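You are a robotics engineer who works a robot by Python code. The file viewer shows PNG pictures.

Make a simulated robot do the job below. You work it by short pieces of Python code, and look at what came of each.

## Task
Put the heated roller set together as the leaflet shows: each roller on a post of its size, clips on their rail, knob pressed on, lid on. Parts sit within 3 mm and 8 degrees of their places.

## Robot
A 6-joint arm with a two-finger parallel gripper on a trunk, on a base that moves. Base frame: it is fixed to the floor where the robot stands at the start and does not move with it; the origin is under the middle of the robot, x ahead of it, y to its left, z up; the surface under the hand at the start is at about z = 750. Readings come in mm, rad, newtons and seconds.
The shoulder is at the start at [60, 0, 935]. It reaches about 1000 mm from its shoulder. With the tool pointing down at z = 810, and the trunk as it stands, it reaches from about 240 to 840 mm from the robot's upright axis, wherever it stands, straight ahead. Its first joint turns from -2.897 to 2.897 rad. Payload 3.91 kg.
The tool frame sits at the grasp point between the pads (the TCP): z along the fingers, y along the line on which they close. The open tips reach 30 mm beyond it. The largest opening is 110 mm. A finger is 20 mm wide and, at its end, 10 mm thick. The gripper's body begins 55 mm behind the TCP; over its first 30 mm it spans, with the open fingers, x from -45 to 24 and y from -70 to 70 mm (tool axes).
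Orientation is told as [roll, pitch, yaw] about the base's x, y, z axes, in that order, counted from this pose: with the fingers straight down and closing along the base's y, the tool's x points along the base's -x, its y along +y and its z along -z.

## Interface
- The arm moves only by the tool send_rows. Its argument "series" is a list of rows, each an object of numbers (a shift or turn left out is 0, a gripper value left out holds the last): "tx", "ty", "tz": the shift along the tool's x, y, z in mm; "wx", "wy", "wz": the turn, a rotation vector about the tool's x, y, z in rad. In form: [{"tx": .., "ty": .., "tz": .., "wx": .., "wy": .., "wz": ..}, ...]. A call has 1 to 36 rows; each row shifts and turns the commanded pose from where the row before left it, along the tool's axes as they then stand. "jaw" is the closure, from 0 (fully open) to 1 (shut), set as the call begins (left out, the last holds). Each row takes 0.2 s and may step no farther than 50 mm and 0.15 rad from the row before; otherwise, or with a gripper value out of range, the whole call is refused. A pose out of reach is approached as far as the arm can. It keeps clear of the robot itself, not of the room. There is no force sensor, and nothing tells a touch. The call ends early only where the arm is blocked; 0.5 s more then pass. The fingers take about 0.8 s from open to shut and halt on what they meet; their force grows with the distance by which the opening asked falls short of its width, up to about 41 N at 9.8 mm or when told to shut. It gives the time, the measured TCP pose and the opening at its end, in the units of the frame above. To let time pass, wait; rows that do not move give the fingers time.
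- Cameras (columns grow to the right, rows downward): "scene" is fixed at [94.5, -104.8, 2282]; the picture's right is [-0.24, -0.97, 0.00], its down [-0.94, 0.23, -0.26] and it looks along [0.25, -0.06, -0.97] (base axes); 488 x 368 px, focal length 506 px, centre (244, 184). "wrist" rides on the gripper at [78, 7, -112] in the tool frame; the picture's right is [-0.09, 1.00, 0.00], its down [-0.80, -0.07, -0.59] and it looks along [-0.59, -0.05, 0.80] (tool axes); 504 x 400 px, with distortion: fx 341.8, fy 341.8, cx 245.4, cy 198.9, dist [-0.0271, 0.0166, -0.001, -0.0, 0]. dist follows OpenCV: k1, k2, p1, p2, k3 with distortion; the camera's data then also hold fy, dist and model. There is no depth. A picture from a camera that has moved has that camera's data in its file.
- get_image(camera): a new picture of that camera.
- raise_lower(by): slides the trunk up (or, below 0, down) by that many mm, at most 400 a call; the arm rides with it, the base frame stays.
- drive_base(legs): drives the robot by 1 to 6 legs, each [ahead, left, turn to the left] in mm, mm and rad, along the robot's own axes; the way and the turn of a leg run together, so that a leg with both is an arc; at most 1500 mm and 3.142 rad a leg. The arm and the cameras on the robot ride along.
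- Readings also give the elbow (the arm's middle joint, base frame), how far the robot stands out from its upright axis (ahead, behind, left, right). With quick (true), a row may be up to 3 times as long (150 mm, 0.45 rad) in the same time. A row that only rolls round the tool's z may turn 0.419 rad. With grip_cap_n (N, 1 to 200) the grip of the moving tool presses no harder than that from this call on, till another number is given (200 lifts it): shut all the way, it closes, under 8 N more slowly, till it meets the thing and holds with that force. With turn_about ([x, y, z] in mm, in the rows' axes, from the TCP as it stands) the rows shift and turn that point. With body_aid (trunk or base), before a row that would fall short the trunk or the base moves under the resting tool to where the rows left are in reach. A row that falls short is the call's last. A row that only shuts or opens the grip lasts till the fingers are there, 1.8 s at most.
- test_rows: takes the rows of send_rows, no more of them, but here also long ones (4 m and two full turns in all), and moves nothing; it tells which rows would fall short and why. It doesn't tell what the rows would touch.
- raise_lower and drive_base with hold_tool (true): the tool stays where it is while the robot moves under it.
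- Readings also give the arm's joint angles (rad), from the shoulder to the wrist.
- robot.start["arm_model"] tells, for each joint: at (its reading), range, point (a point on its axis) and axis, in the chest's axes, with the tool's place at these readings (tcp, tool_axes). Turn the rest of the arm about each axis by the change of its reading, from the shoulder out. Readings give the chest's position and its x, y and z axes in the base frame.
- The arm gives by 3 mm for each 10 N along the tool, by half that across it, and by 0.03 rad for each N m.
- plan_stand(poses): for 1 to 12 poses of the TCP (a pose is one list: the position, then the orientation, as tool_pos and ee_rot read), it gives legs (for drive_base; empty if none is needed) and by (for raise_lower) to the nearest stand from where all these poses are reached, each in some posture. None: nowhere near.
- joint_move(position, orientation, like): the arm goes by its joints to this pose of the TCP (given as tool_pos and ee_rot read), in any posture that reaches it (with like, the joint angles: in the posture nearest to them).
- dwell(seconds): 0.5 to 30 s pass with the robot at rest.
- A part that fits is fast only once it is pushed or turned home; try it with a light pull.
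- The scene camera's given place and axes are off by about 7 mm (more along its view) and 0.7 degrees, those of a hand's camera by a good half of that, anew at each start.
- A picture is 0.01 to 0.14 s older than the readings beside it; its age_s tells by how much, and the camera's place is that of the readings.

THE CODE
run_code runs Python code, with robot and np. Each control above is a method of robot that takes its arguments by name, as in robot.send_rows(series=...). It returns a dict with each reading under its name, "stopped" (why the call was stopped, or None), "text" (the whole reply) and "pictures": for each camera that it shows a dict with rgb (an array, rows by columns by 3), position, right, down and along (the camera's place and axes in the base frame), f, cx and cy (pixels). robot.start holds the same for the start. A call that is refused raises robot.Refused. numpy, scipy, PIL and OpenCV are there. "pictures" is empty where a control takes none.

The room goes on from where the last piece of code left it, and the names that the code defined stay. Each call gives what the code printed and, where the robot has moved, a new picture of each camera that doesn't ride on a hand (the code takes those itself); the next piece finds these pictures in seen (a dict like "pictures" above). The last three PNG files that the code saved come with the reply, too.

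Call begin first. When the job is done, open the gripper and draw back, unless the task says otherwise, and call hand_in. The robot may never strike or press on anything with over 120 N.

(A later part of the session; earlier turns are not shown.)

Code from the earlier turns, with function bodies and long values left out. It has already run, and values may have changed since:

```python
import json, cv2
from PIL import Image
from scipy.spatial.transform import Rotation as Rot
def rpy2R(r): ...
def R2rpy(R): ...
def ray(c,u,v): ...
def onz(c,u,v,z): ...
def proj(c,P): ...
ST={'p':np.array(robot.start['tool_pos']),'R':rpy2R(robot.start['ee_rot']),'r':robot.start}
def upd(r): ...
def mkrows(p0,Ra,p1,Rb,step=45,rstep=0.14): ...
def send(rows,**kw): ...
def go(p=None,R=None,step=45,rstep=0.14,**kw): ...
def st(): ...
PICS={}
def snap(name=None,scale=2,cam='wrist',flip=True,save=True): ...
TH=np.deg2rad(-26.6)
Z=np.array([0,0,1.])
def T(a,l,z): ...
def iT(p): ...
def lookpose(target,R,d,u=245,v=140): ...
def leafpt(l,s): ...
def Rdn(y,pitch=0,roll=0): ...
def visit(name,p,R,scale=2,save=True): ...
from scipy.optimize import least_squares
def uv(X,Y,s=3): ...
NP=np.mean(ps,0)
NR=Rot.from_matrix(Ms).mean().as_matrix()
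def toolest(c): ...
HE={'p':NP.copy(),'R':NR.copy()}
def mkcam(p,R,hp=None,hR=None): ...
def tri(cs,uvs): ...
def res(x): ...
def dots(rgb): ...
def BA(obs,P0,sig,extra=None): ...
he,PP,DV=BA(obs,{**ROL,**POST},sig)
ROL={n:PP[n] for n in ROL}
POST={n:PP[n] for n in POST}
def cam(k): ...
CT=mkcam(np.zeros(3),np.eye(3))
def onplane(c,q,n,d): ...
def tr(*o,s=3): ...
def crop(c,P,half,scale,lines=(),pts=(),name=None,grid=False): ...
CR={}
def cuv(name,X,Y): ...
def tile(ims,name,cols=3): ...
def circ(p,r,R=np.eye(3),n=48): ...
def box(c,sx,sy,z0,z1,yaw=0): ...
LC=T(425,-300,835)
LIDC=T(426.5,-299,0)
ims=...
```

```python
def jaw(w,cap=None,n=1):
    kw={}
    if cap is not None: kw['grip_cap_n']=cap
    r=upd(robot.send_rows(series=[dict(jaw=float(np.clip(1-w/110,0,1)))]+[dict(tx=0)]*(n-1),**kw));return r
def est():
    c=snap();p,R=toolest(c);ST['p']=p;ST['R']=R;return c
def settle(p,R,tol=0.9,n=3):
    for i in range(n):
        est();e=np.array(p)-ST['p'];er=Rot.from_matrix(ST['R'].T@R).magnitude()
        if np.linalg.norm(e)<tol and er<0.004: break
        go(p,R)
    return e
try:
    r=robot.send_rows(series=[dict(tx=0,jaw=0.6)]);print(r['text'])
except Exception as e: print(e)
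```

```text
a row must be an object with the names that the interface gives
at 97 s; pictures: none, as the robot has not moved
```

```python
def jaw(w,cap=None,n=1):
    kw={}
    if cap is not None: kw['grip_cap_n']=cap
    r=upd(robot.send_rows(series=[dict(tx=0)]*n,jaw=float(np.clip(1-w/110,0,1)),**kw));return r
r=jaw(40);st()
LG=T(426.5,-298.6,864)
go(LG+60*Z,Rdn(0));print(settle(LG+60*Z,Rdn(0)))
go(LG,Rdn(0),step=20);print(settle(LG,Rdn(0)));st()
snap('a')
```

```text
t 97.8 p [224.6, -493.2, 999.6] rot [0.0, 0.001, 1.106] open 40.0 q [1.122, 0.527, 0.0, 1.262, -0.002, 1.349, -2.231]
[-0.49  0.59 -0.51]
[-0.65 -0.27 -0.22]
t 104.6 p [247.2, -458.2, 864.5] rot [-0.003, -0.001, -0.465] open 40.0 q [1.051, 0.637, 0.0, 1.517, -0.002, 0.984, -0.585]
at 105 s; pictures: scene, a.png
```

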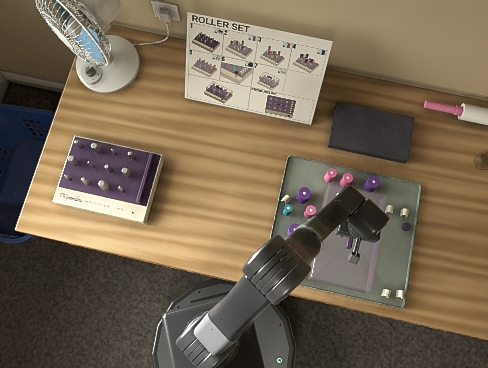

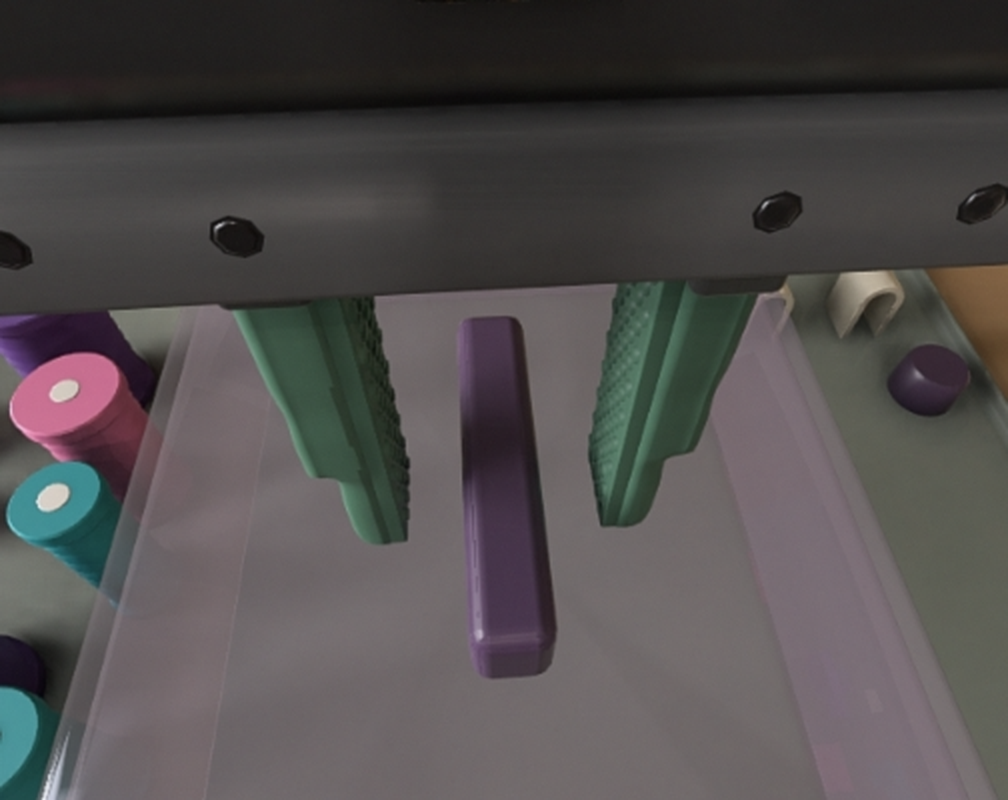

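```python
jaw(0,cap=40);st();est();a=snap('a')
go(LG+15*Z,Rdn(0),step=5);st();b=snap('b')
go(LG+105*Z,Rdn(0),step=15);st();c=snap('c')
tile([np.rot90(i['rgb'],2) for i in(a,b,c)],'a',3)
import os
for f in('b.png','c.png'):os.remove(f)
```

```text
t 105.4 p [247.8, -458.6, 864.9] rot [0.002, 0.0, -0.468] open 15.7 q [1.049, 0.637, 0.0, 1.515, -0.002, 0.988, -0.581]
t 106.5 p [247.6, -459.1, 878.8] rot [0.003, 0.0, -0.468] open 15.7 q [1.047, 0.614, 0.0, 1.504, -0.002, 1.021, -0.579]
t 108.2 p [247.9, -456.1, 969.7] rot [-0.006, 0.005, -0.459] open 15.7 q [1.042, 0.497, 0.0, 1.398, -0.009, 1.244, -0.581]
at 108 s; pictures: scene, a.png
```

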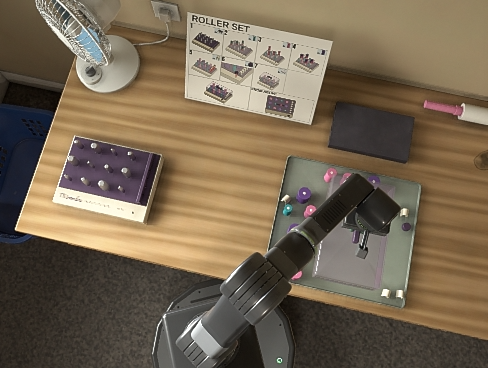

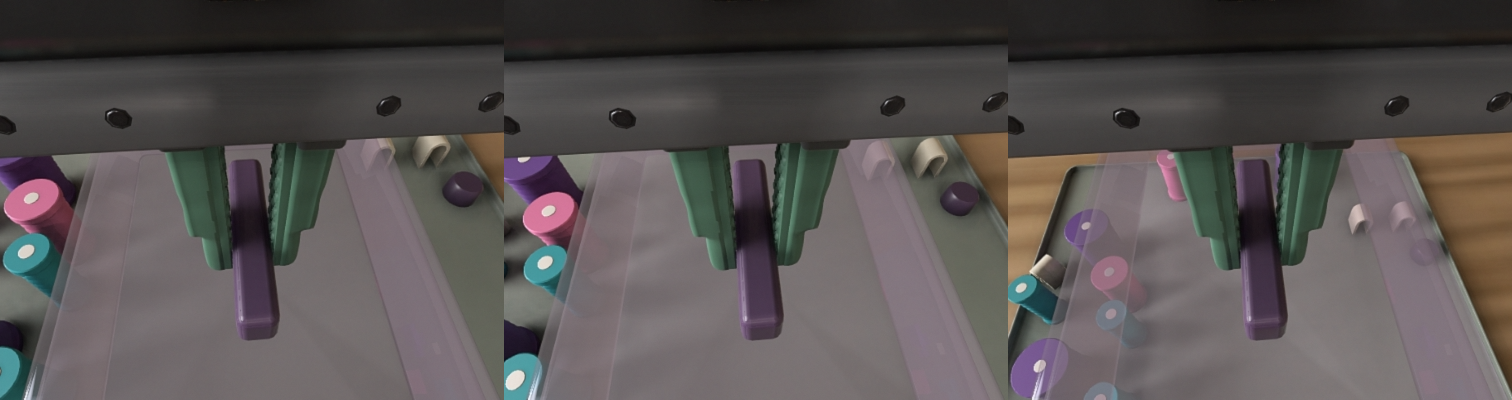

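```python
LP=T(480,70,860)
go(LP+110*Z,Rdn(0),step=25);settle(LP+110*Z,Rdn(0))
go(LP+10*Z,Rdn(0),step=15);print(settle(LP+10*Z,Rdn(0)));st();a=snap()
go(LP-0.5*Z,Rdn(0),step=2.5);st();b=snap()
jaw(40);st();c=snap()
go(LP+110*Z,Rdn(0),step=25);d=snap()
tile([np.rot90(i['rgb'],2) for i in(a,b,c,d)],'a',2)
```

```text
[-1.56  0.69 -1.74]
t 116.7 p [460.9, -150.5, 869.3] rot [0.002, 0.001, -0.469] open 15.7 q [0.209, 0.513, 0.0, 1.714, 0.002, 0.915, 0.255]
t 117.8 p [460.0, -153.2, 860.9] rot [0.001, 0.001, -0.457] open 15.7 q [0.216, 0.529, 0.0, 1.721, 0.0, 0.892, 0.243]
t 118.6 p [458.7, -153.8, 859.1] rot [0.001, 0.003, -0.457] open 39.7 q [0.216, 0.531, 0.0, 1.724, 0.0, 0.888, 0.241]
at 120 s; pictures: scene, a.png
```

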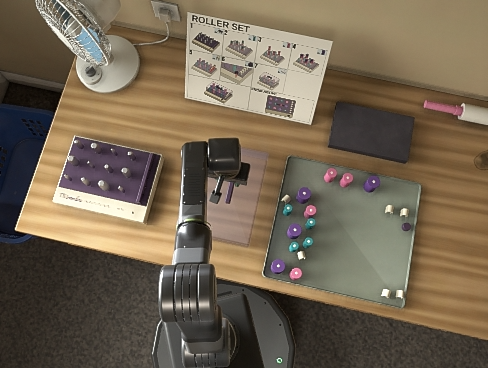

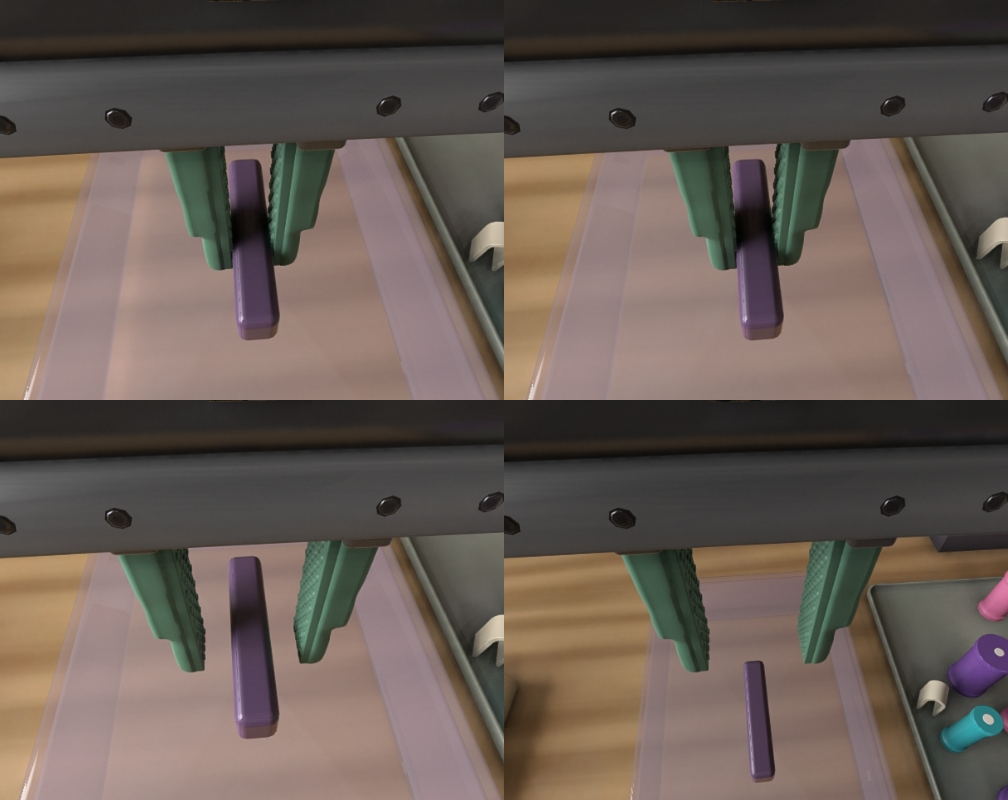

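```python
def locate(c,LM=None,maxd=8):
    """tool pose from the roller dots, with readings as prior"""
    LM=ROL if LM is None else LM
    p,R=toolest(c);cc=mkcam(p,R);ds=dots(c['rgb']);Ps=[];qs=[];ns=[]
    for n,P in LM.items():
        q=proj(cc,P)[0]
        for d in ds:
            if np.linalg.norm(d[0]-q)<maxd: Ps.append(P);qs.append(d[0]);ns.append(n)
    if not Ps: return p,R,ns,0
    Ps=np.array(Ps);qs=np.array(qs)
    def f(x):
        return np.concatenate([((proj(mkcam(p+x[:3],R@Rot.from_rotvec(x[3:]/1000).as_matrix()),Ps)-qs)/0.15).ravel(),x[:3]/0.6,x[3:]/1.5])
    s=least_squares(f,np.zeros(6),loss='soft_l1',f_scale=2);x=s.x
    return p+x[:3],R@Rot.from_rotvec(x[3:]/1000).as_matrix(),ns,np.abs(s.fun[:-6]).max()*0.15
jaw(110)
go(T(420,-150,970),Rdn(0));go(T(420,-150,885),Rdn(0))
def rep(tag):
    c=snap();p,R,ns,e=locate(c);pe,Re=toolest(c)
    print(tag,'vis',iT(p),1000*Rot.from_matrix(Rdn(0).T@R).as_rotvec(),'read-vis',iT(c['tp']-p),'est-vis',iT(pe-p),len(ns),round(e,2))
rep('start')
upd(robot.dwell(seconds=0.5));rep('dwell')
for d in [dict(tx=-1),dict(tx=-1),dict(tx=-1),dict(tx=1),dict(tx=1),dict(tx=1),dict(ty=1),dict(ty=1),dict(ty=-1),dict(ty=-1),dict(tz=5),dict(tz=5),dict(tz=5),dict(tz=-15),dict(tx=0.5),dict(tx=0.5),dict(ty=0.5),dict(ty=0.5),dict(tx=0),dict(tx=0)]:
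    send([d]);rep(str(d))
```

```text
start vis [ 421.42 -149.53  884.79] [ 2.45  0.08 -6.49] read-vis [ 0.57  0.51 -0.39] est-vis [-0.3   0.56  0.01] 6 5.24
dwell vis [ 421.44 -148.97  884.93] [ 2.3  -0.04 -6.39] read-vis [ 0.51 -0.18 -0.53] est-vis [-0.37 -0.13 -0.14] 6 5.25
{'tx': -1} vis [ 422.87 -149.59  884.13] [ 2.02 -0.04 -6.44] read-vis [0.11 0.17 0.97] est-vis [0.75 0.22 0.71] 5 0.1
{'tx': -1} vis [ 423.99 -149.99  884.62] [ 2.4   0.   -6.36] read-vis [ 0.86 -0.28  1.48] est-vis [0.4  0.   1.69] 5 0.1
{'tx': -1} vis [ 425.74 -150.96  884.25] [ 2.1  -0.31 -6.48] read-vis [ 0.24 -0.43 -0.05] est-vis [ 0.58 -0.48  0.4 ] 6 0.08
{'tx': 1} vis [ 426.07 -150.71  884.21] [ 2.26 -0.68 -6.53] read-vis [-0.77 -0.45 -0.51] est-vis [-0.4  -0.55 -0.05] 6 0.07
{'tx': 1} vis [ 423.98 -150.64  884.15] [ 2.38 -0.17 -6.59] read-vis [ 0.12 -1.02 -0.15] est-vis [-0.51 -0.81 -0.12] 5 0.06
{'tx': 1} vis [ 423.27 -150.22  883.11] [ 1.62  0.13 -6.72] read-vis [-0.34 -0.01  1.19] est-vis [0.16 0.09 1.12] 5 0.06
{'ty': 1} vis [ 423.32 -149.    884.08] [ 2.33 -0.19 -5.89] read-vis [ 1.71 -0.51  0.72] est-vis [ 0.97 -0.19  0.28] 5 0.1
{'ty': 1} vis [ 423.96 -148.42  883.68] [ 2.47 -0.68 -5.97] read-vis [1.16 0.52 1.12] est-vis [0.18 0.91 0.59] 5 0.09
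{'ty': -1} vis [ 423.7  -148.99  883.59] [ 1.97  0.24 -6.45] read-vis [ 1.29 -0.66  1.71] est-vis [0.86 0.06 1.51] 5 0.11
{'ty': -1} vis [ 424.1  -149.85  884.08] [ 1.89 -0.32 -6.03] read-vis [-0.54  0.61 -0.68] est-vis [-0.18 -0.8  -0.24] 5 0.08
{'tz': 5} vis [ 424.19 -151.28  880.8 ] [ 1.73  0.07 -6.57] read-vis [-0.99 -0.6  -2.1 ] est-vis [-0.15 -0.33 -1.88] 5 0.1
{'tz': 5} vis [ 424.24 -152.06  873.86] [ 2.34  0.2  -6.25] read-vis [-0.55  0.76  1.04] est-vis [0.04 0.5  0.77] 5 0.09
{'tz': 5} vis [ 423.66 -151.25  869.44] [ 2.08  0.93 -6.09] read-vis [-0.6   0.31  0.26] est-vis [-0.32  0.32  0.58] 6 6.88
{'tz': -15} vis [ 423.45 -150.91  883.29] [ 2.69 -0.9  -6.4 ] read-vis [ 1.31 -1.19  1.01] est-vis [ 1.14 -0.5   0.94] 5 0.07
{'tx': 0.5} vis [ 423.25 -151.67  885.11] [ 2.15  0.94 -5.91] read-vis [0.26 0.5  0.59] est-vis [-0.13  0.1   0.66] 5 0.07
{'tx': 0.5} vis [ 423.02 -151.23  885.14] [ 2.05  0.69 -6.23] read-vis [0.49 0.06 0.56] est-vis [ 0.14 -0.32  0.57] 5 0.09
{'ty': 0.5} vis [ 422.7  -151.19  885.42] [ 2.49 -0.01 -6.65] read-vis [-1.29 -0.92  0.28] est-vis [-0.81 -0.5   0.37] 6 7.45
{'ty': 0.5} vis [ 422.4  -150.86  884.59] [ 3.23  0.13 -6.11] read-vis [ 0.62  1.57 -0.79] est-vis [ 0.32  0.75 -0.2 ] 6 6.94
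{'tx': 0} vis [ 422.75 -150.57  884.23] [ 3.2   0.11 -6.47] read-vis [ 0.32  1.19 -0.43] est-vis [0.01 0.42 0.16] 6 7.34
{'tx': 0} vis [ 422.73 -150.59  884.19] [ 3.08  0.09 -6.42] read-vis [ 0.34  1.21 -0.39] est-vis [0.03 0.45 0.2 ] 6 7.31
at 134 s; pictures: scene
```

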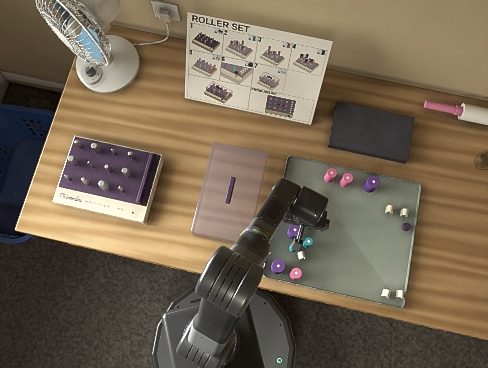

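```python
def locate(c,LM=None,maxd=6):
    LM=ROL if LM is None else LM
    p,R=toolest(c);cc=mkcam(p,R);ds=dots(c['rgb']);Ps=[];qs=[];ns=[]
    for n,P in LM.items():
        q=proj(cc,P)[0]
        for d in ds:
            if np.linalg.norm(d[0]-q)<maxd:
                ar=cv2.contourArea(proj(cc,circ(P,3.9)).astype(np.float32))
                if 0.75<d[1]/ar<1.35: Ps.append(P);qs.append(d[0]);ns.append(n)
    while True:
        if not Ps: return p,R,ns,0
        def f(x):
            return np.concatenate([((proj(mkcam(p+x[:3],R@Rot.from_rotvec(x[3:]/1000).as_matrix()),np.array(Ps))-np.array(qs))/0.15).ravel(),x[:3]/0.6,x[3:]/1.5])
        s=least_squares(f,np.zeros(6),loss='soft_l1',f_scale=2);x=s.x
        e=np.linalg.norm(s.fun[:-6].reshape(-1,2),axis=1)*0.15
        if e.max()<0.7 or len(Ps)<3: break
        i=int(e.argmax());print('  outlier',ns[i],e[i].round(1));Ps.pop(i);qs.pop(i);ns.pop(i)
    return p+x[:3],R@Rot.from_rotvec(x[3:]/1000).as_matrix(),ns,e.max()
cc=cam('t10');print([round(d[1]/cv2.contourArea(proj(cc,circ(P,3.9)).astype(np.float32)),2) for d in dots(cc['rgb']) for P in ROL.values() if np.linalg.norm(proj(cc,P)[0]-d[0])<3])
rows_={'f':-1,'m':0,'b':1}
def grid(x,n): 
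    i=rows_[n[0]];j=1.5-int(n[1]);c,s=np.cos(x[2]),np.sin(x[2]);u,v=i*x[3],j*x[4]
    return T(x[0]+c*u-s*v,x[1]+s*u+c*v,842.4)
g=least_squares(lambda x:np.concatenate([(grid(x,n)-POST[n])[:2] for n in POST]),[470,470,0,54,55]).x;print(g, np.rad2deg(g[2]))
POSTG={n:grid(g,n) for n in POST}
SZ=dict(f0='T',f3='T',m1='T',b2='T',f1='K',m2='K',b0='K',b3='K',f2='V',m0='V',m3='V',b1='V')
RAD=dict(T=11.5,K=15,V=18.5);PR=dict(T=4.7,K=8.2,V=11.7)
ZD=792.5
def postlines(ns=None):
    o=[]
    for n in ns or POSTG:
        p=POSTG[n];r=PR[SZ[n]];o+=[circ(p,r-3.3),(circ([p[0],p[1],ZD],r),(255,255,0))]
    return o
tile([crop(k,(252,125),(160,120),3,lines=postlines()) for k in['u8','u9','u11','u5']],'a',2)
def clear(p,yaw,w,obs,th=10.5):
    y=np.array([-np.sin(TH+yaw),np.cos(TH+yaw)]);x=np.array([y[1],-y[0]]);m=99
    for q,r in obs:
        d=np.array(q[:2])-p[:2];dx=max(abs(d@x)-10,0);ay=abs(d@y);dy=max(w/2-ay,ay-w/2-th,0)
        m=min(m,np.hypot(dx,dy)-r)
    return m
ys=np.deg2rad(np.arange(-90,90,15))
print('    ',np.rad2deg(ys))
left=dict(ROL)
for n in ['T1','T3','T4','T2','K1','K2','K3','K4','V1','V2','V3','V4']:
    p=left.pop(n);print(n,np.round([clear(p,y,2*RAD[n[0]]+9,[(q,RAD[k[0]]) for k,q in left.items()]) for y in ys]))
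```

```text
[np.float64(1.08), np.float64(1.07), np.float64(1.09), np.float64(1.09), np.float64(1.06), np.float64(1.03), np.float64(1.07), np.float64(1.11), np.float64(1.07)]
[469.82 470.62  -0.    53.69  55.56] -0.07143205435310737
     [-90. -75. -60. -45. -30. -15.   0.  15.  30.  45.  60.  75.]
T1 [21. 21. 23. 21. 22. 24. 25. 23. 21. 21. 22. 20.]
T3 [16. 11.  6.  5.  7.  6.  5.  4.  6.  4.  5. 10.]
T4 [ 1.  2.  0.  2.  8. 14. 19. 20. 16. 10.  4.  0.]
T2 [-6. -6. -7. -5.  1.  7. 10.  7.  9.  5. -1. -6.]
K1 [ 6.  4.  6.  5.  5. 11. 18. 24. 28. 25. 20. 12.]
K2 [28. 22. 15.  9.  6.  7.  7.  6. 10. 17. 24. 29.]
K3 [28. 23. 16.  9.  4.  5.  5.  4.  7. 14. 21. 26.]
K4 [51. 48. 42. 35. 30. 28. 30. 28. 29. 32. 38. 46.]
V1 [63. 61. 63. 68. 76. 84. 88. 81. 73. 66. 62. 62.]
V2 [63. 64. 68. 75. 83. 90. 85. 77. 70. 65. 63. 65.]
V3 [99 99 99 99 99 99 99 99 99 99 99 99]
V4 [99 99 99 99 99 99 99 99 99 99 99 99]
at 134 s; pictures: a.png
```

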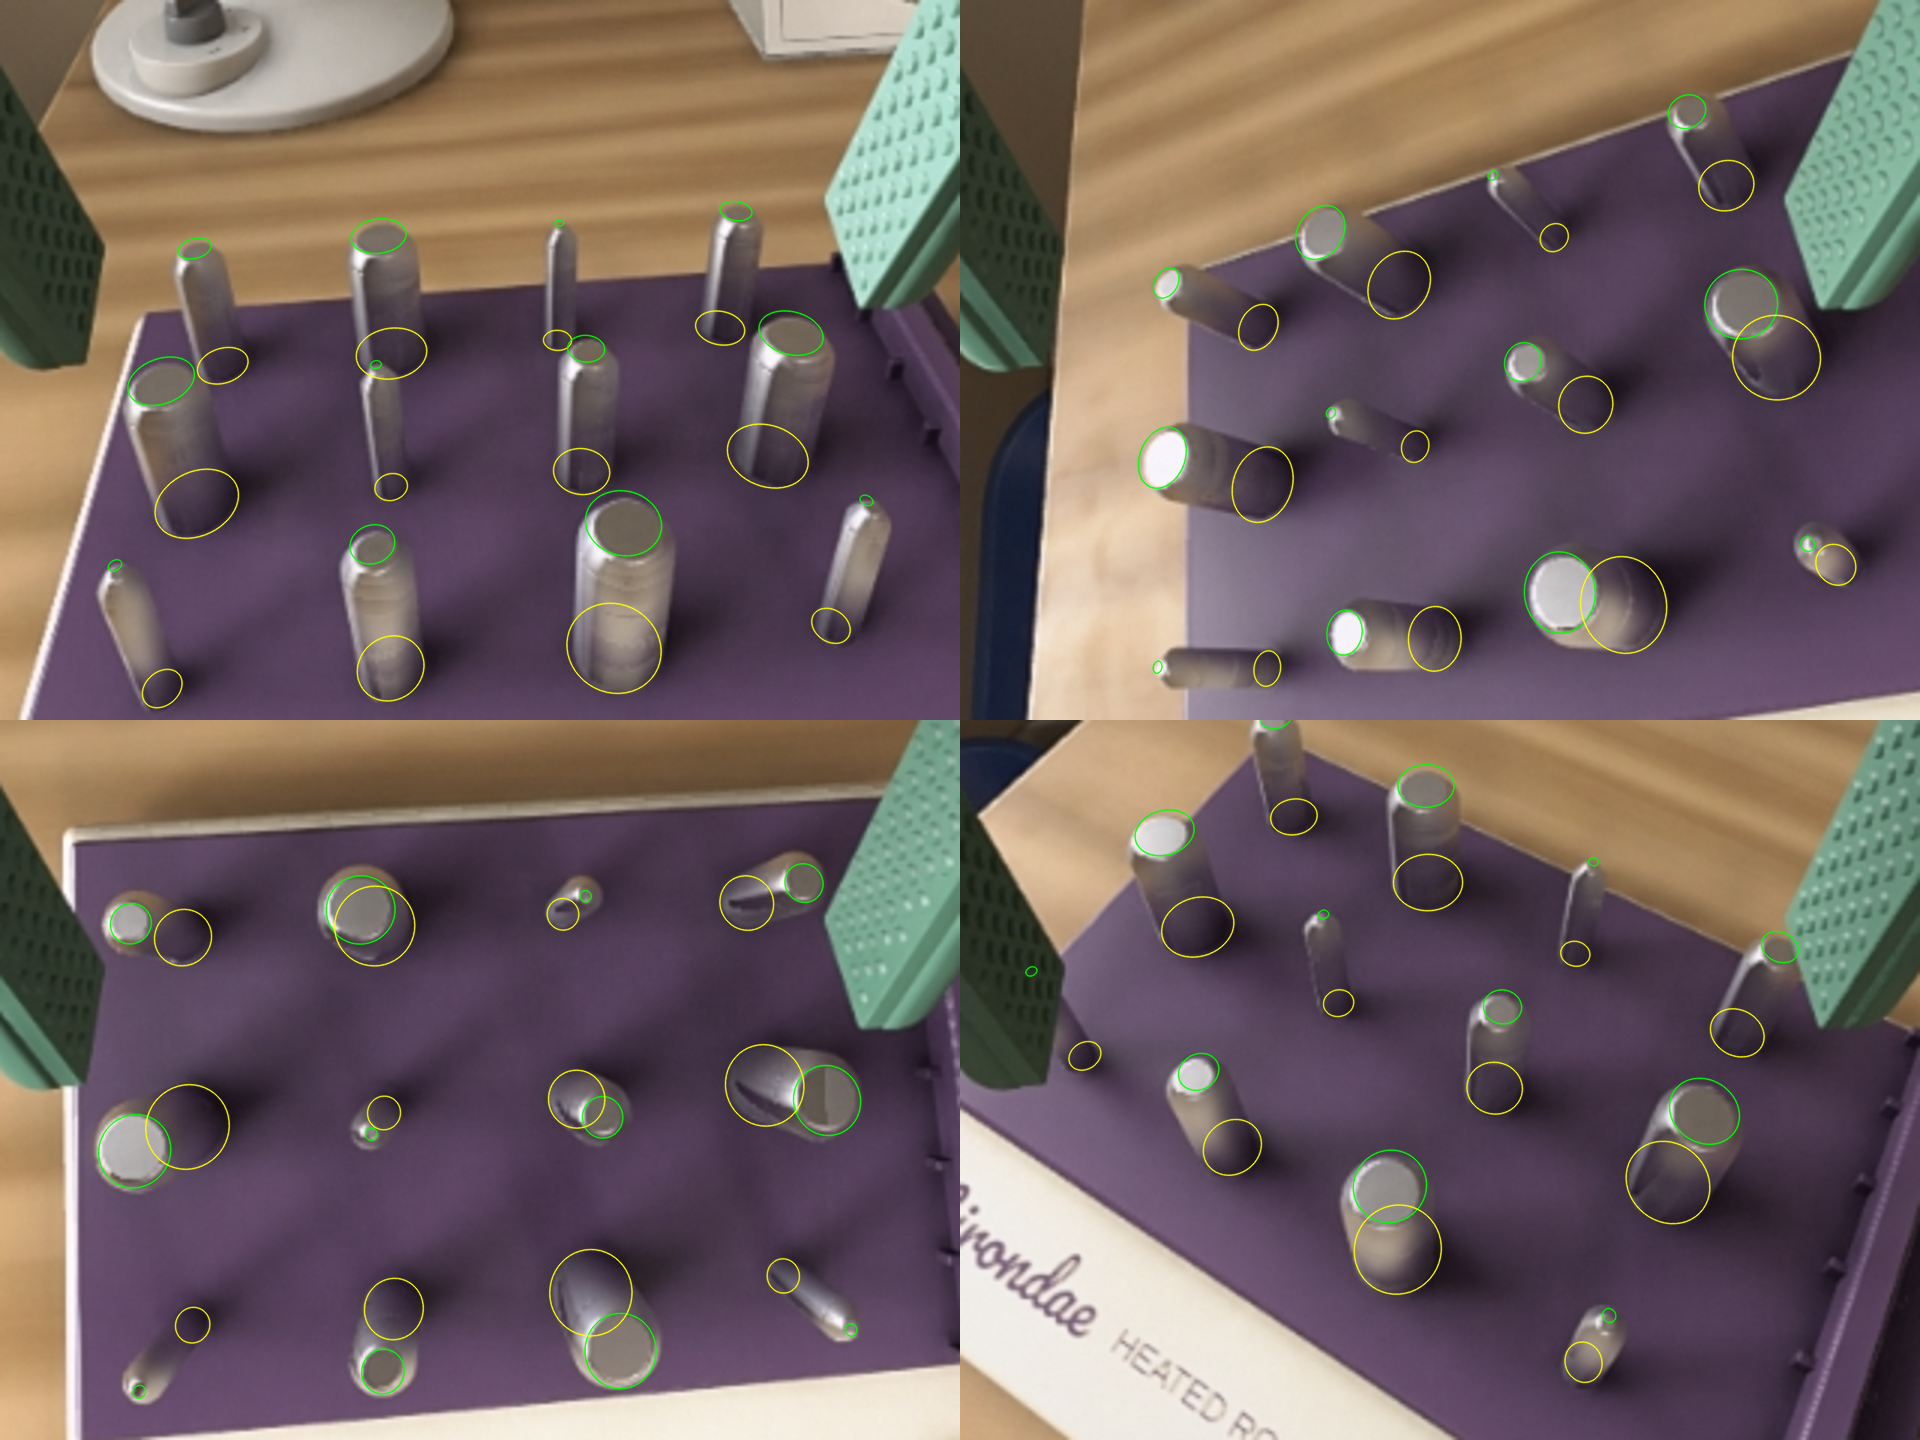

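```python
def servo(p,R,LM=None,tol=0.7,ztol=1.2,n=6,rtol=0.006):
    for i in range(n):
        c=snap();pp,RR,ns,e=locate(c,LM);ST['p']=pp;ST['R']=RR
        d=np.array(p)-pp;er=Rot.from_matrix(RR.T@R).as_rotvec()
        if (np.linalg.norm(d[:2])<tol and abs(d[2])<ztol and np.linalg.norm(er)<rtol) or i==n-1: break
        k=0.8 if np.linalg.norm(d)<2 else 1
        go(pp+k*d,R)
    print(' servo',i,iT(d),(er*1000).round(0),len(ns))
    c['lp']=pp;c['lR']=RR
    return c
def lcam(c):
    cc=mkcam(c['lp'],c['lR']);cc['rgb']=c['rgb'];cc['tp']=c['lp'];cc['tR']=c['lR'];return cc
def tcam(c):
    cc=dict(CT);cc['rgb']=c['rgb'];return cc
DEP=10   # TCP above the roller's top
ZC=975
def pick(n,yaw):
    p=ROL[n].copy();R=Rdn(yaw);w=2*RAD[n[0]]+10
    if ST['p'][2]<900: go(ST['p']*[1,1,0]+[0,0,905])
    go(p*[1,1,0]+[0,0,max(ST['p'][2],905)],R,jaw=1-w/110)
    go(p+42*Z,R,step=30);servo(p+42*Z,R,tol=1.0,ztol=3)
    go(p+DEP*Z,R,step=10);a=servo(p+DEP*Z,R,tol=0.8)
    jaw(0,cap=20);b=snap();st()
    go(ST['p']+20*Z,step=7);go(p*[1,1,0]+[0,0,ZC],R,step=30)
    del ROL[n];c=snap();st()
    return a,b,c
ROL0=dict(ROL)
a,b,c=pick('T1',0)
ln=[circ([0,0,DEP],11.5),circ([0,0,DEP+59],11.5),circ([0,0,DEP],3.9)]
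tile([crop(tcam(i),np.array([0,0,35.]),(70,85),4,lines=ln) for i in(a,b,c)],'a',3)
```

```text
servo 3 [ 0.71 -0.59 -2.01] [-1.  0.  5.] 2
 servo 1 [-0.37 -0.17 -0.49] [ 1.  1. -3.] 2
t 141.9 p [371.4, -309.4, 825.0] rot [0.004, -0.005, -0.466] open 21.7 q [0.635, 0.613, 0.0, 1.721, 0.005, 0.801, -0.173]
t 144.3 p [371.2, -311.0, 974.4] rot [0.002, 0.001, -0.467] open 21.7 q [0.637, 0.38, 0.0, 1.543, 0.002, 1.218, -0.171]
at 144 s; pictures: scene, a.png
```

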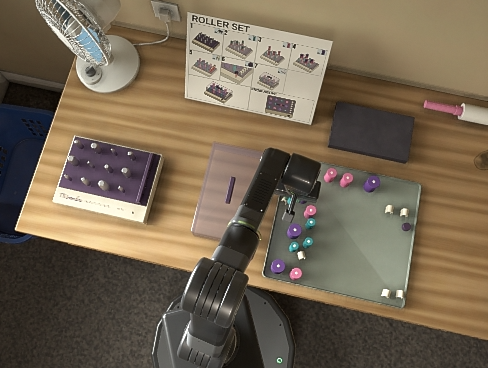

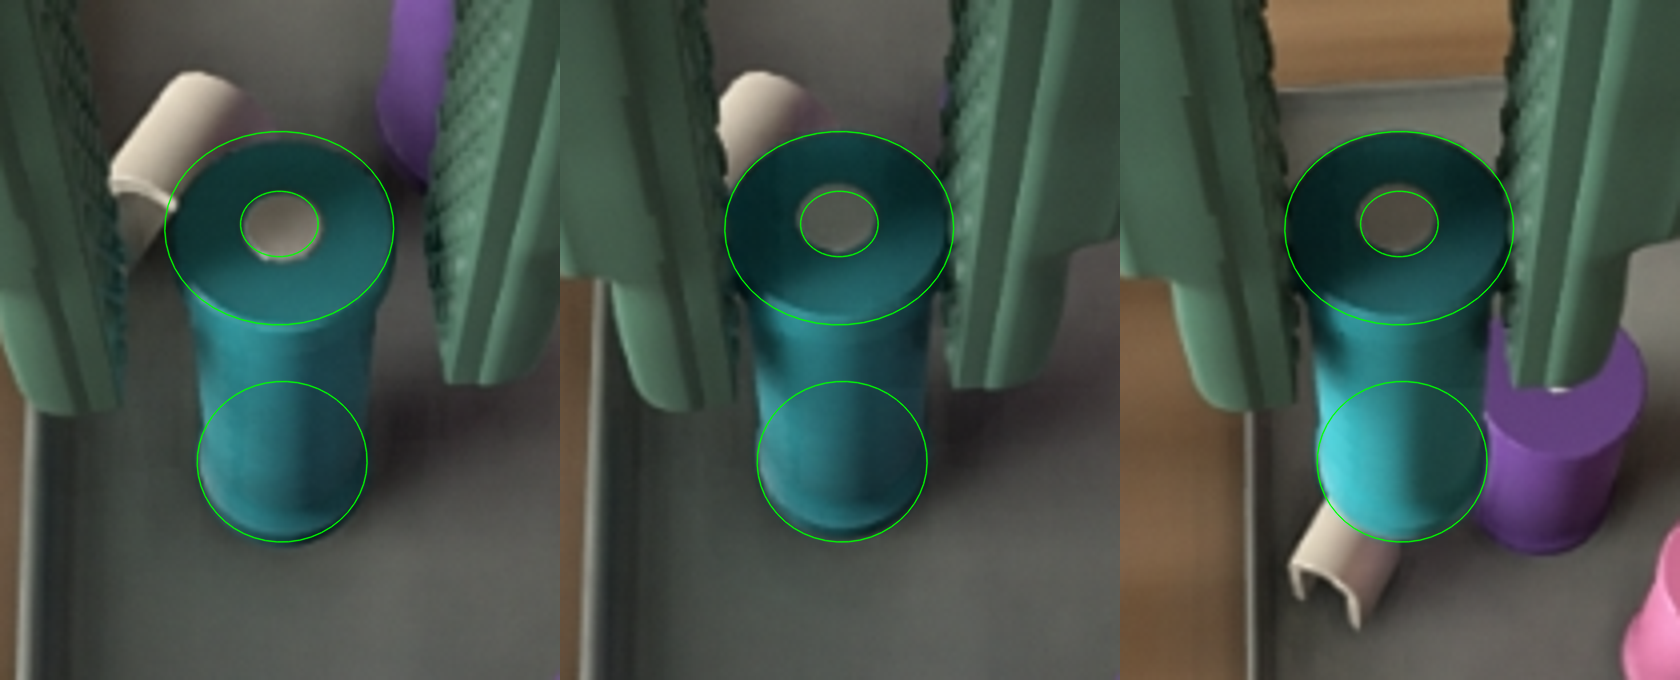

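```python
HR=59.0
def hover(pn,yaw,off=np.zeros(3),LM={}):
    R=Rdn(yaw);p=POSTG[pn]+(HR+DEP+5)*Z-R@off
    go(p*[1,1,0]+[0,0,ZC],R,step=40);go(p,R,step=20)
    return servo(p,R,LM,tol=0.8,ztol=1.5),p,R
def show(c,name='a',pn=None,r=11.5):
    cc=lcam(c);ln=postlines()+[(circ(cc['tp']+cc['tR']@np.array([0,0,DEP+HR]),r),(255,0,0)),(circ(cc['tp']+cc['tR']@np.array([0,0,DEP]),3.9),(255,0,0))]
    return crop(cc,(252,120),(170,120),4,lines=ln,name=name)
c,p,R=hover('b2',0);st();show(c);
```

```text
servo 5 [ 0.34  0.11 -0.34] [-3.  9. -4.] 0
t 151.8 p [666.3, 162.1, 917.5] rot [-0.002, -0.009, -0.467] open 21.7 q [-0.367, 0.836, 0.0, 0.988, -0.007, 1.312, 0.834]
at 152 s; pictures: scene, a.png
```

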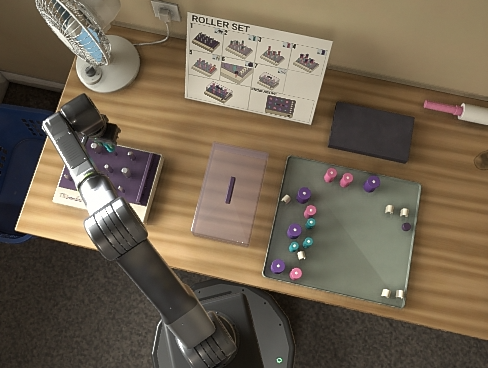

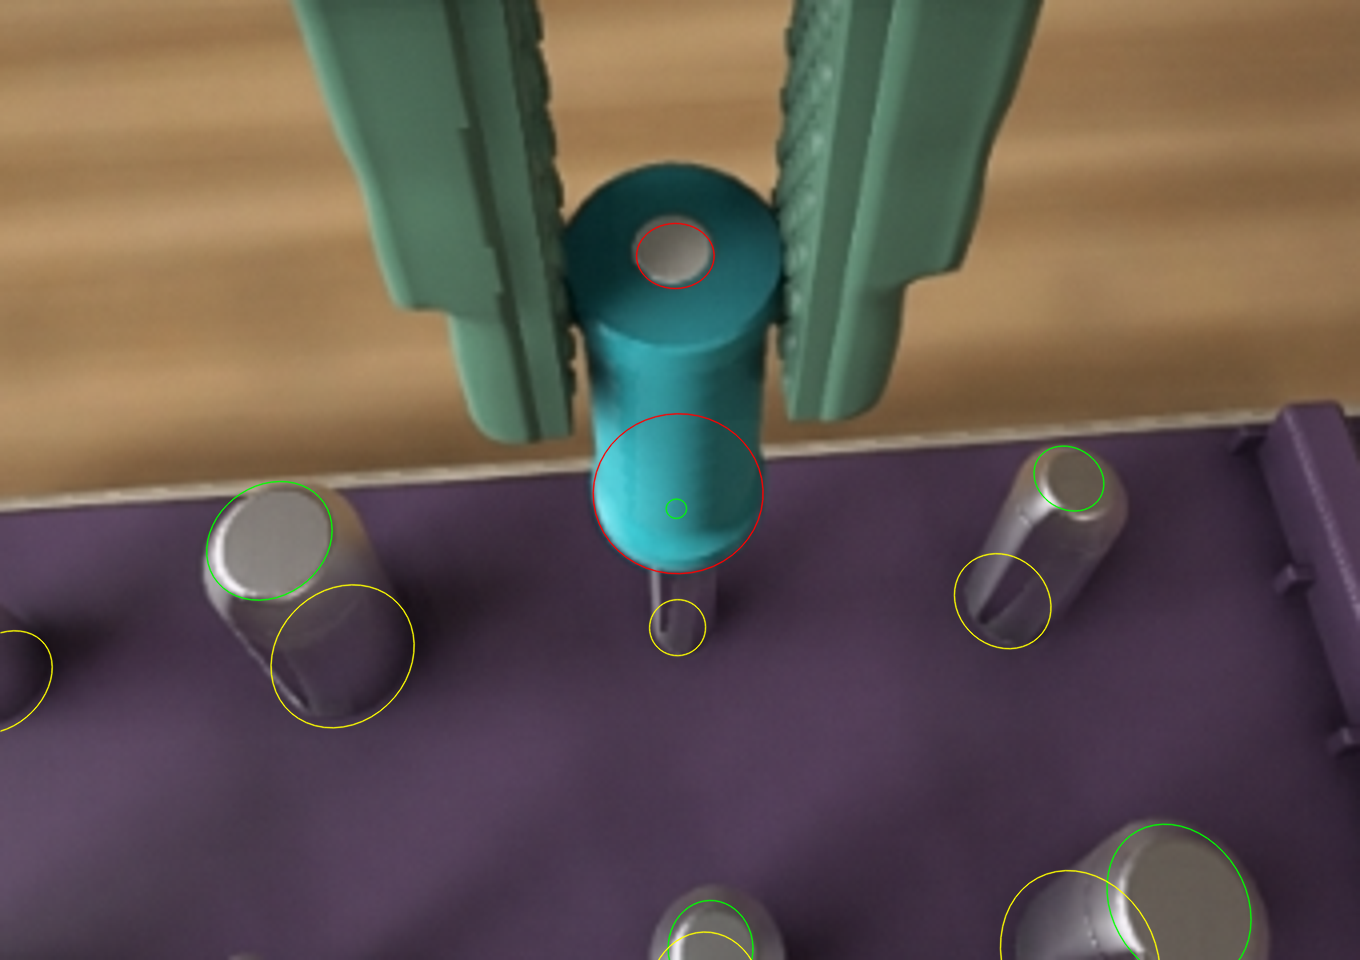

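```python
def dotpx(c,P,r=3.9,cc=None):
    """centroid of a (possibly shaded) dot near the tool point P"""
    cc=CT if cc is None else cc
    q=proj(cc,P)[0];im=c['rgb'].astype(float);h=24
    x0,y0=int(q[0])-h,int(q[1])-h;w=im[y0:y0+2*h,x0:x0+2*h]
    g=w.min(2)/(w.max(2)+8)
    g=cv2.GaussianBlur(g,(0,0),0.7)
    m=(g>0.70)&(w[:,:,0]>=w[:,:,1]-4)
    n,lab,stt,cen=cv2.connectedComponentsWithStats(m.astype(np.uint8))
    ar=cv2.contourArea(proj(cc,circ(P,r)).astype(np.float32))
    best=None
    for i in range(1,n):
        if 0.5*ar<stt[i,4]<1.8*ar:
            d=np.linalg.norm(cen[i]-h)
            if best is None or d<best[0]:best=(d,cen[i]+[x0+.5,y0+.5])
    return None if best is None else best[1]
def inhand(c):
    q=dotpx(c,np.array([0,0,DEP*1.]))
    return None if q is None else onplane(CT,q,[1,0,0],0)
print(inhand(c))
ims=[c]
for dz,stp in[(15,3),(20,5),(15,5)]:
    send([dict(tz=stp)]*(dz//stp));k=snap();ims.append(k);print(iT(toolest(k)[0]),inhand(k));st()
    h=inhand(k)
    if h is None or abs(h[2]-inhand(c)[2])>1.5: break
tile([crop(tcam(i),np.array([0,0,45.]),(60,85),3,lines=ln) for i in ims],'a',4)
```

```text
[0.   0.3  8.87]
[523.69 442.99 901.2 ] [0.   0.28 8.86]
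t 153.4 p [667.0, 161.2, 901.0] rot [0.002, -0.001, -0.468] open 21.7 q [-0.365, 0.85, 0.0, 1.004, 0.0, 1.283, 0.831]
[522.54 442.6  881.33] [0.   0.32 8.85]
t 154.4 p [665.8, 162.1, 881.2] rot [0.003, -0.003, -0.467] open 21.7 q [-0.365, 0.869, 0.0, 1.03, 0.0, 1.236, 0.831]
[524.19 442.86 866.28] [0.   0.3  8.87]
t 155.4 p [666.8, 160.8, 866.5] rot [-0.001, -0.002, -0.469] open 21.7 q [-0.365, 0.888, 0.0, 1.037, 0.0, 1.213, 0.831]
at 155 s; pictures: scene, a.png
```

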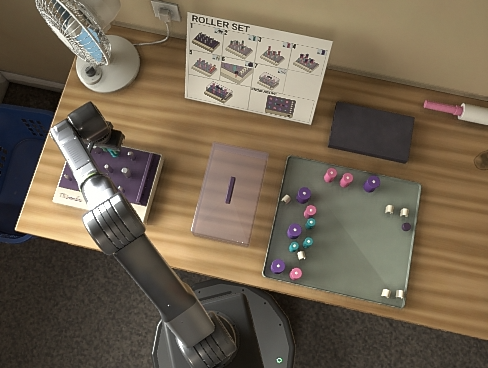

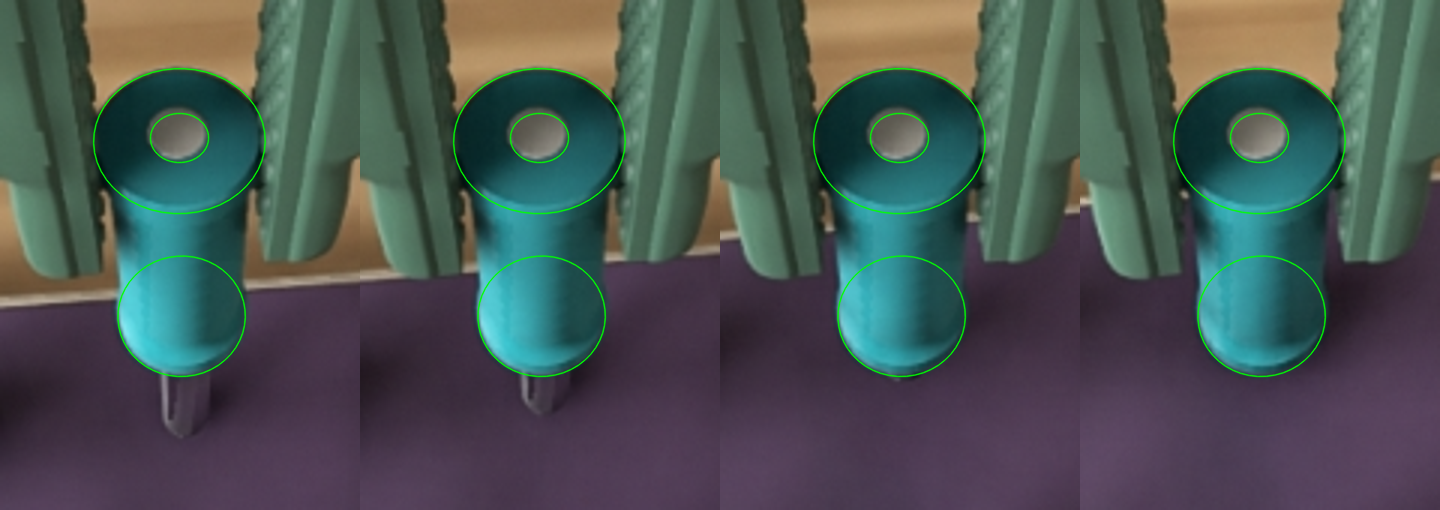

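```python
for dz in[3,2,2,2]:
    send([dict(tz=dz/2)]*2);k=snap();print(iT(toolest(k)[0]),inhand(k));st()
    h=inhand(k)
    if h is None or abs(h[2]-inhand(c)[2])>0.7: break
jaw(33);k2=snap();print(iT(toolest(k2)[0]),inhand(k2))
go(ST['p']+60*Z,step=15);k3=snap()
tile([crop(tcam(i),np.array([0,0,45.]),(60,95),3,lines=ln) for i in (k,k2,k3)],'a',4)
```

```text
[523.12 442.76 864.9 ] [0.   0.31 8.87]
t 156.1 p [666.1, 161.6, 864.9] rot [0.001, -0.002, -0.469] open 21.7 q [-0.365, 0.888, 0.0, 1.044, -0.002, 1.204, 0.831]
[522.48 442.54 862.51] [0.   0.26 8.93]
t 156.6 p [665.1, 163.0, 862.9] rot [0.001, -0.004, -0.469] open 21.7 q [-0.365, 0.892, 0.0, 1.047, -0.002, 1.199, 0.833]
[522.72 443.05 862.84] [0.   0.33 8.83]
t 157.3 p [665.1, 162.6, 862.9] rot [0.002, -0.002, -0.467] open 21.7 q [-0.363, 0.892, 0.0, 1.047, 0.0, 1.196, 0.831]
[522.95 442.81 862.16] [0.   0.28 8.85]
t 158.0 p [665.6, 162.6, 862.8] rot [0.002, -0.001, -0.467] open 21.7 q [-0.363, 0.895, 0.0, 1.042, 0.002, 1.201, 0.829]
[523.06 441.81 857.23] [0.   0.36 4.43]
at 160 s; pictures: scene, a.png
```

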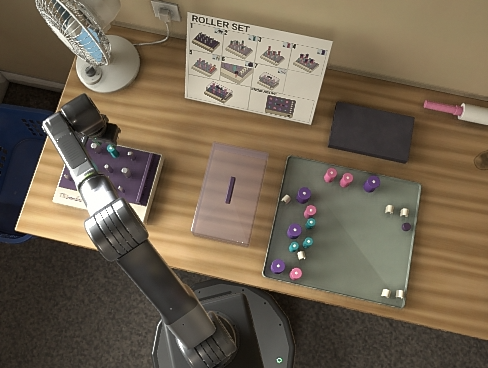

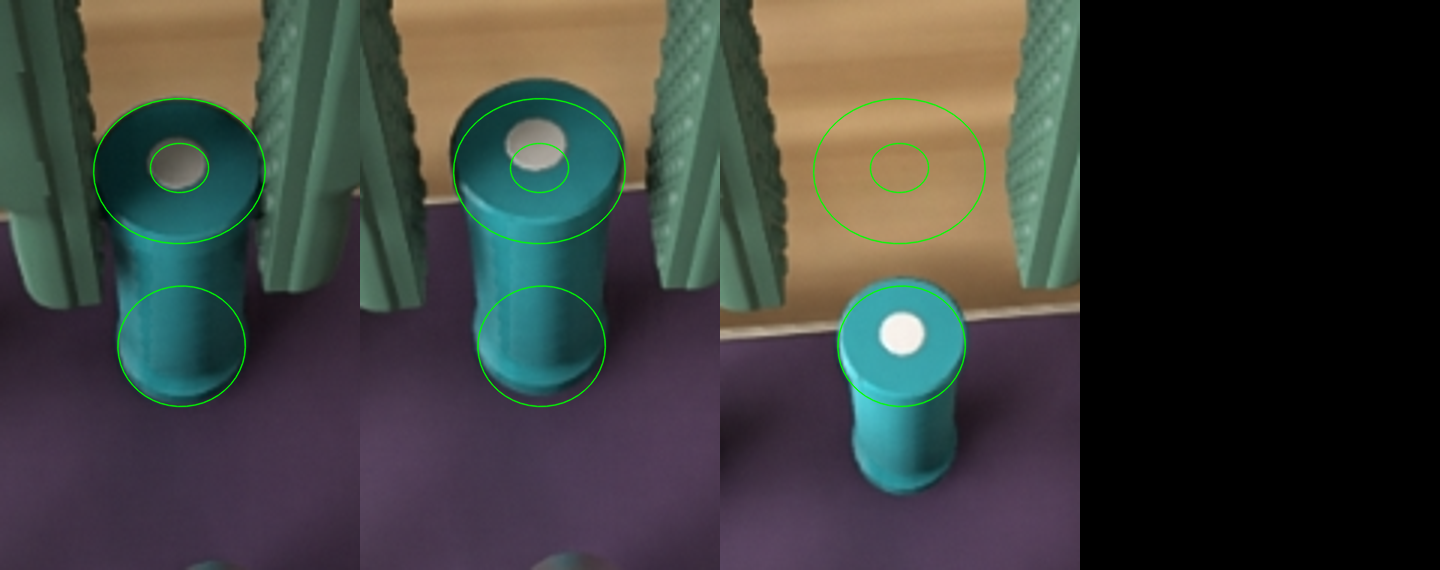

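```python
PLACED={'b2':POSTG['b2']*[1,1,0]+[0,0,853.5]}
def bestyaw(pn):
    obs=[(POSTG[n],RAD[SZ[n]] if n in PLACED else PR[SZ[n]]) for n in POSTG if n!=pn]
    ys=np.deg2rad([0,15,-15,30,-30,45,-45]);cl=np.array([clear(POSTG[pn],y,2*RAD[SZ[pn]]+8,obs) for y in ys])
    i=0 if cl[0]>9 else int(np.argmax(np.minimum(cl,10)));print(' place',pn,'yaw',np.rad2deg(ys[i]).round(),'clear',cl[i].round(1));return ys[i]
def servo(p,R,LM=None,tol=0.7,ztol=1.2,n=6,rtol=0.012,off=np.zeros(3)):
    """brings the tool point off to p+R@off"""
    for i in range(n):
        c=snap();pp,RR,ns,e=locate(c,LM);ST['p']=pp;ST['R']=RR
        d=np.array(p)+R@off-pp-RR@off;er=Rot.from_matrix(RR.T@R).as_rotvec()
        if (np.linalg.norm(d[:2])<tol and abs(d[2])<ztol and np.linalg.norm(er)<rtol) or i==n-1: break
        k=0.7 if np.linalg.norm(d)<2 else 1
        if np.linalg.norm(er)>rtol*0.7: go(pp+k*(np.array(p)-pp),R)
        else: go(pp+k*d,RR)
    print(' servo',i,iT(d),(er*1000).round(0),len(ns))
    c['lp']=pp;c['lR']=RR
    return c
def hover(pn,yaw=None):
    yaw=bestyaw(pn) if yaw is None else yaw
    R=Rdn(yaw);p=POSTG[pn]+(HR+DEP+5)*Z
    go(p*[1,1,0]+[0,0,ZC],R,step=40);go(p,R,step=20)
    return servo(p,R,{},tol=0.8,ztol=1.5,off=np.array([0,0,69.]))
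def insert(pn,c):
    r=RAD[SZ[pn]];h0=inhand(c);z=c['lp'][2];ims=[c];ln=[circ([0,0,DEP],r),circ([0,0,DEP+59],r),circ([0,0,DEP],3.9)]
    ok=True
    for zt,stp in[(902,3),(870,6)]:
        dz=z-zt;n=int(np.ceil(dz/stp));send([dict(tz=dz/n)]*n);z=zt
        k=snap();ims.append(k);h=inhand(k);pz=toolest(k)[0];print('  ',iT(pz),h)
        if h is None or abs(h[2]-h0[2])>1.5 or pz[2]-zt>3: ok=False;break
    if ok:
        dz=(z+pz[2])/2-860.0;send([dict(tz=dz/4)]*4);k=snap();h=inhand(k);pz=toolest(k)[0];print('  end',iT(pz),h)
        ok=h is not None and pz[2]-h[2]<856
    if ok:
        jaw(2*r+8);k=snap();ims.append(k);print('  top z',(toolest(k)[0][2]-inhand(k)[2]).round(1) if inhand(k) is not None else None)
        send([dict(tz=-10)]*3+[dict(tz=-30)]*2);ims.append(snap());PLACED[pn]=POSTG[pn]*[1,1,0]+[0,0,853.5]
    else: print('NOT OK')
    return ok,[crop(tcam(i),np.array([0,0,45.]),(70,95),2,lines=ln) for i in ims]
def checkpick(c,r):
    h=inhand(c);o=ST['r']['opening'];print(' inhand',h,o)
    return h is not None and abs(h[2]-DEP)<3.5 and abs(h[1])<1.2 and abs(o-(2*r-1.3))<1.5
def doroller(n,yaw,pn):
    a,b,c=pick(n,yaw);r=RAD[n[0]]
    ln=[circ([0,0,DEP],r),circ([0,0,DEP+59],r),circ([0,0,DEP],3.9)]
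    ims=[crop(tcam(a),np.array([0,0,45.]),(70,95),2,lines=ln)]
    if not checkpick(c,r): return False,ims+[crop(tcam(c),np.array([0,0,45.]),(70,95),2,lines=ln)]
    c=hover(pn);ok,i2=insert(pn,c)
    return ok,ims+i2
ok,ims=doroller('T4',np.deg2rad(15),'m1');print(ok);tile(ims,'a',6)
```

```text
servo 0 [ 0.55  0.53 -2.3 ] [-3. -2.  3.] 1
 servo 5 [-1.13  0.34 -0.12] [-1.  2. -6.] 0
t 170.8 p [260.1, -298.2, 823.3] rot [0.002, -0.001, -0.208] open 21.8 q [0.799, 0.494, 0.0, 1.951, 0.002, 0.695, -0.592]
t 173.2 p [259.2, -297.8, 975.7] rot [0.0, -0.001, -0.197] open 21.8 q [0.798, 0.204, 0.0, 1.761, 0.0, 1.176, -0.599]
 inhand [0.   0.15 9.8 ] 21.8
 place m1 yaw 0.0 clear 17.9
 servo 1 [-0.72  0.29 -0.58] [-3. -1. -3.] 0
   [471.47 498.44 901.32] [0.   0.25 9.48]
   [471.41 498.15 869.72] [0.   0.19 9.5 ]
  end [471.1  498.5  860.77] [0.   0.27 9.45]
  top z 848.8
True
at 185 s; pictures: scene, a.png
```

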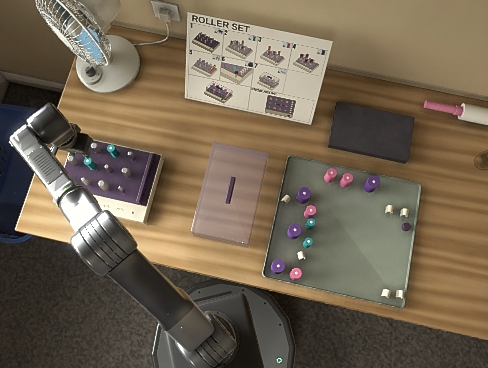

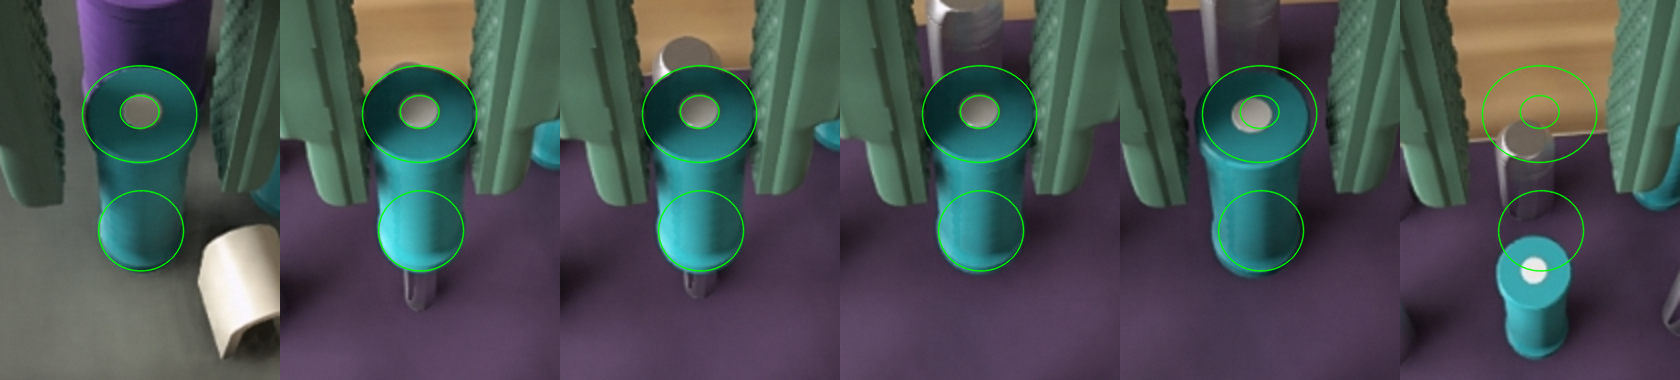

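```python
def pickyaw(n):
    ys=np.deg2rad([0,15,-15,30,-30,45,-45,60,-60,75,-75,-90]);cl=np.array([clear(ROL[n],y,2*RAD[n[0]]+10,[(q,RAD[k[0]]) for k,q in ROL.items() if k!=n]) for y in ys])
    i=int(np.argmax(np.minimum(cl,12)));print('pick',n,'yaw',np.rad2deg(ys[i]).round(),'clear',cl[i].round(1));return ys[i]
allims=[]
for n,pn in[('T3','f0'),('T2','f3')]:
    ok,ims=doroller(n,pickyaw(n),pn);print(ok);allims+=ims
    if not ok:break
tile(allims,'a',6)
```

```text
pick T3 yaw 30.0 clear 15.5
 servo 1 [ 0.01 -0.46  2.16] [ 2.  3. -1.] 1
 servo 5 [0.18 0.84 0.53] [-4. -1. -1.] 0
t 196.0 p [260.9, -342.5, 824.5] rot [-0.002, 0.001, 0.057] open 22.1 q [0.874, 0.552, 0.0, 1.843, -0.003, 0.747, -0.93]
t 198.5 p [261.2, -339.8, 973.8] rot [-0.002, 0.0, 0.066] open 22.1 q [0.867, 0.29, 0.0, 1.67, -0.002, 1.182, -0.934]
 inhand [0.   0.15 7.5 ] 22.1
 place f0 yaw 0.0 clear 21.4
 servo 2 [-0.5   0.24  0.16] [-2.  5. -3.] 0
   [416.02 555.08 902.64] [0.   0.22 7.21]
   [415.74 554.31 870.11] [0.   0.17 7.17]
  end [415.47 553.98 861.99] [0.   0.27 7.09]
  top z 854.2
True
pick T2 yaw 0.0 clear 9.6
 servo 2 [ 0.23  0.14 -0.1 ] [-3. -4. -1.] 2
 servo 1 [ 0.41 -0.62 -0.22] [-1.  3.  8.] 2
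t 221.7 p [314.5, -365.5, 824.2] rot [0.002, -0.004, -0.456] open 21.8 q [0.813, 0.623, 0.0, 1.702, 0.002, 0.813, -0.36]
t 224.1 p [313.6, -364.5, 976.0] rot [0.001, -0.003, -0.465] open 21.8 q [0.813, 0.389, 0.0, 1.532, 0.002, 1.218, -0.349]
 inhand [ 0.    0.15 11.05] 21.8
 place f3 yaw 0.0 clear 17.9
 servo 5 [-0.77  0.42  0.45] [ 3.  3. -1.] 0
   [416.36 387.06 902.66] [ 0.    0.21 10.9 ]
   [415.48 387.03 870.27] [ 0.    0.22 10.88]
  end [415.95 386.28 863.02] [ 0.    0.22 10.86]
  top z 852.0
True
at 238 s; pictures: scene, a.png
```

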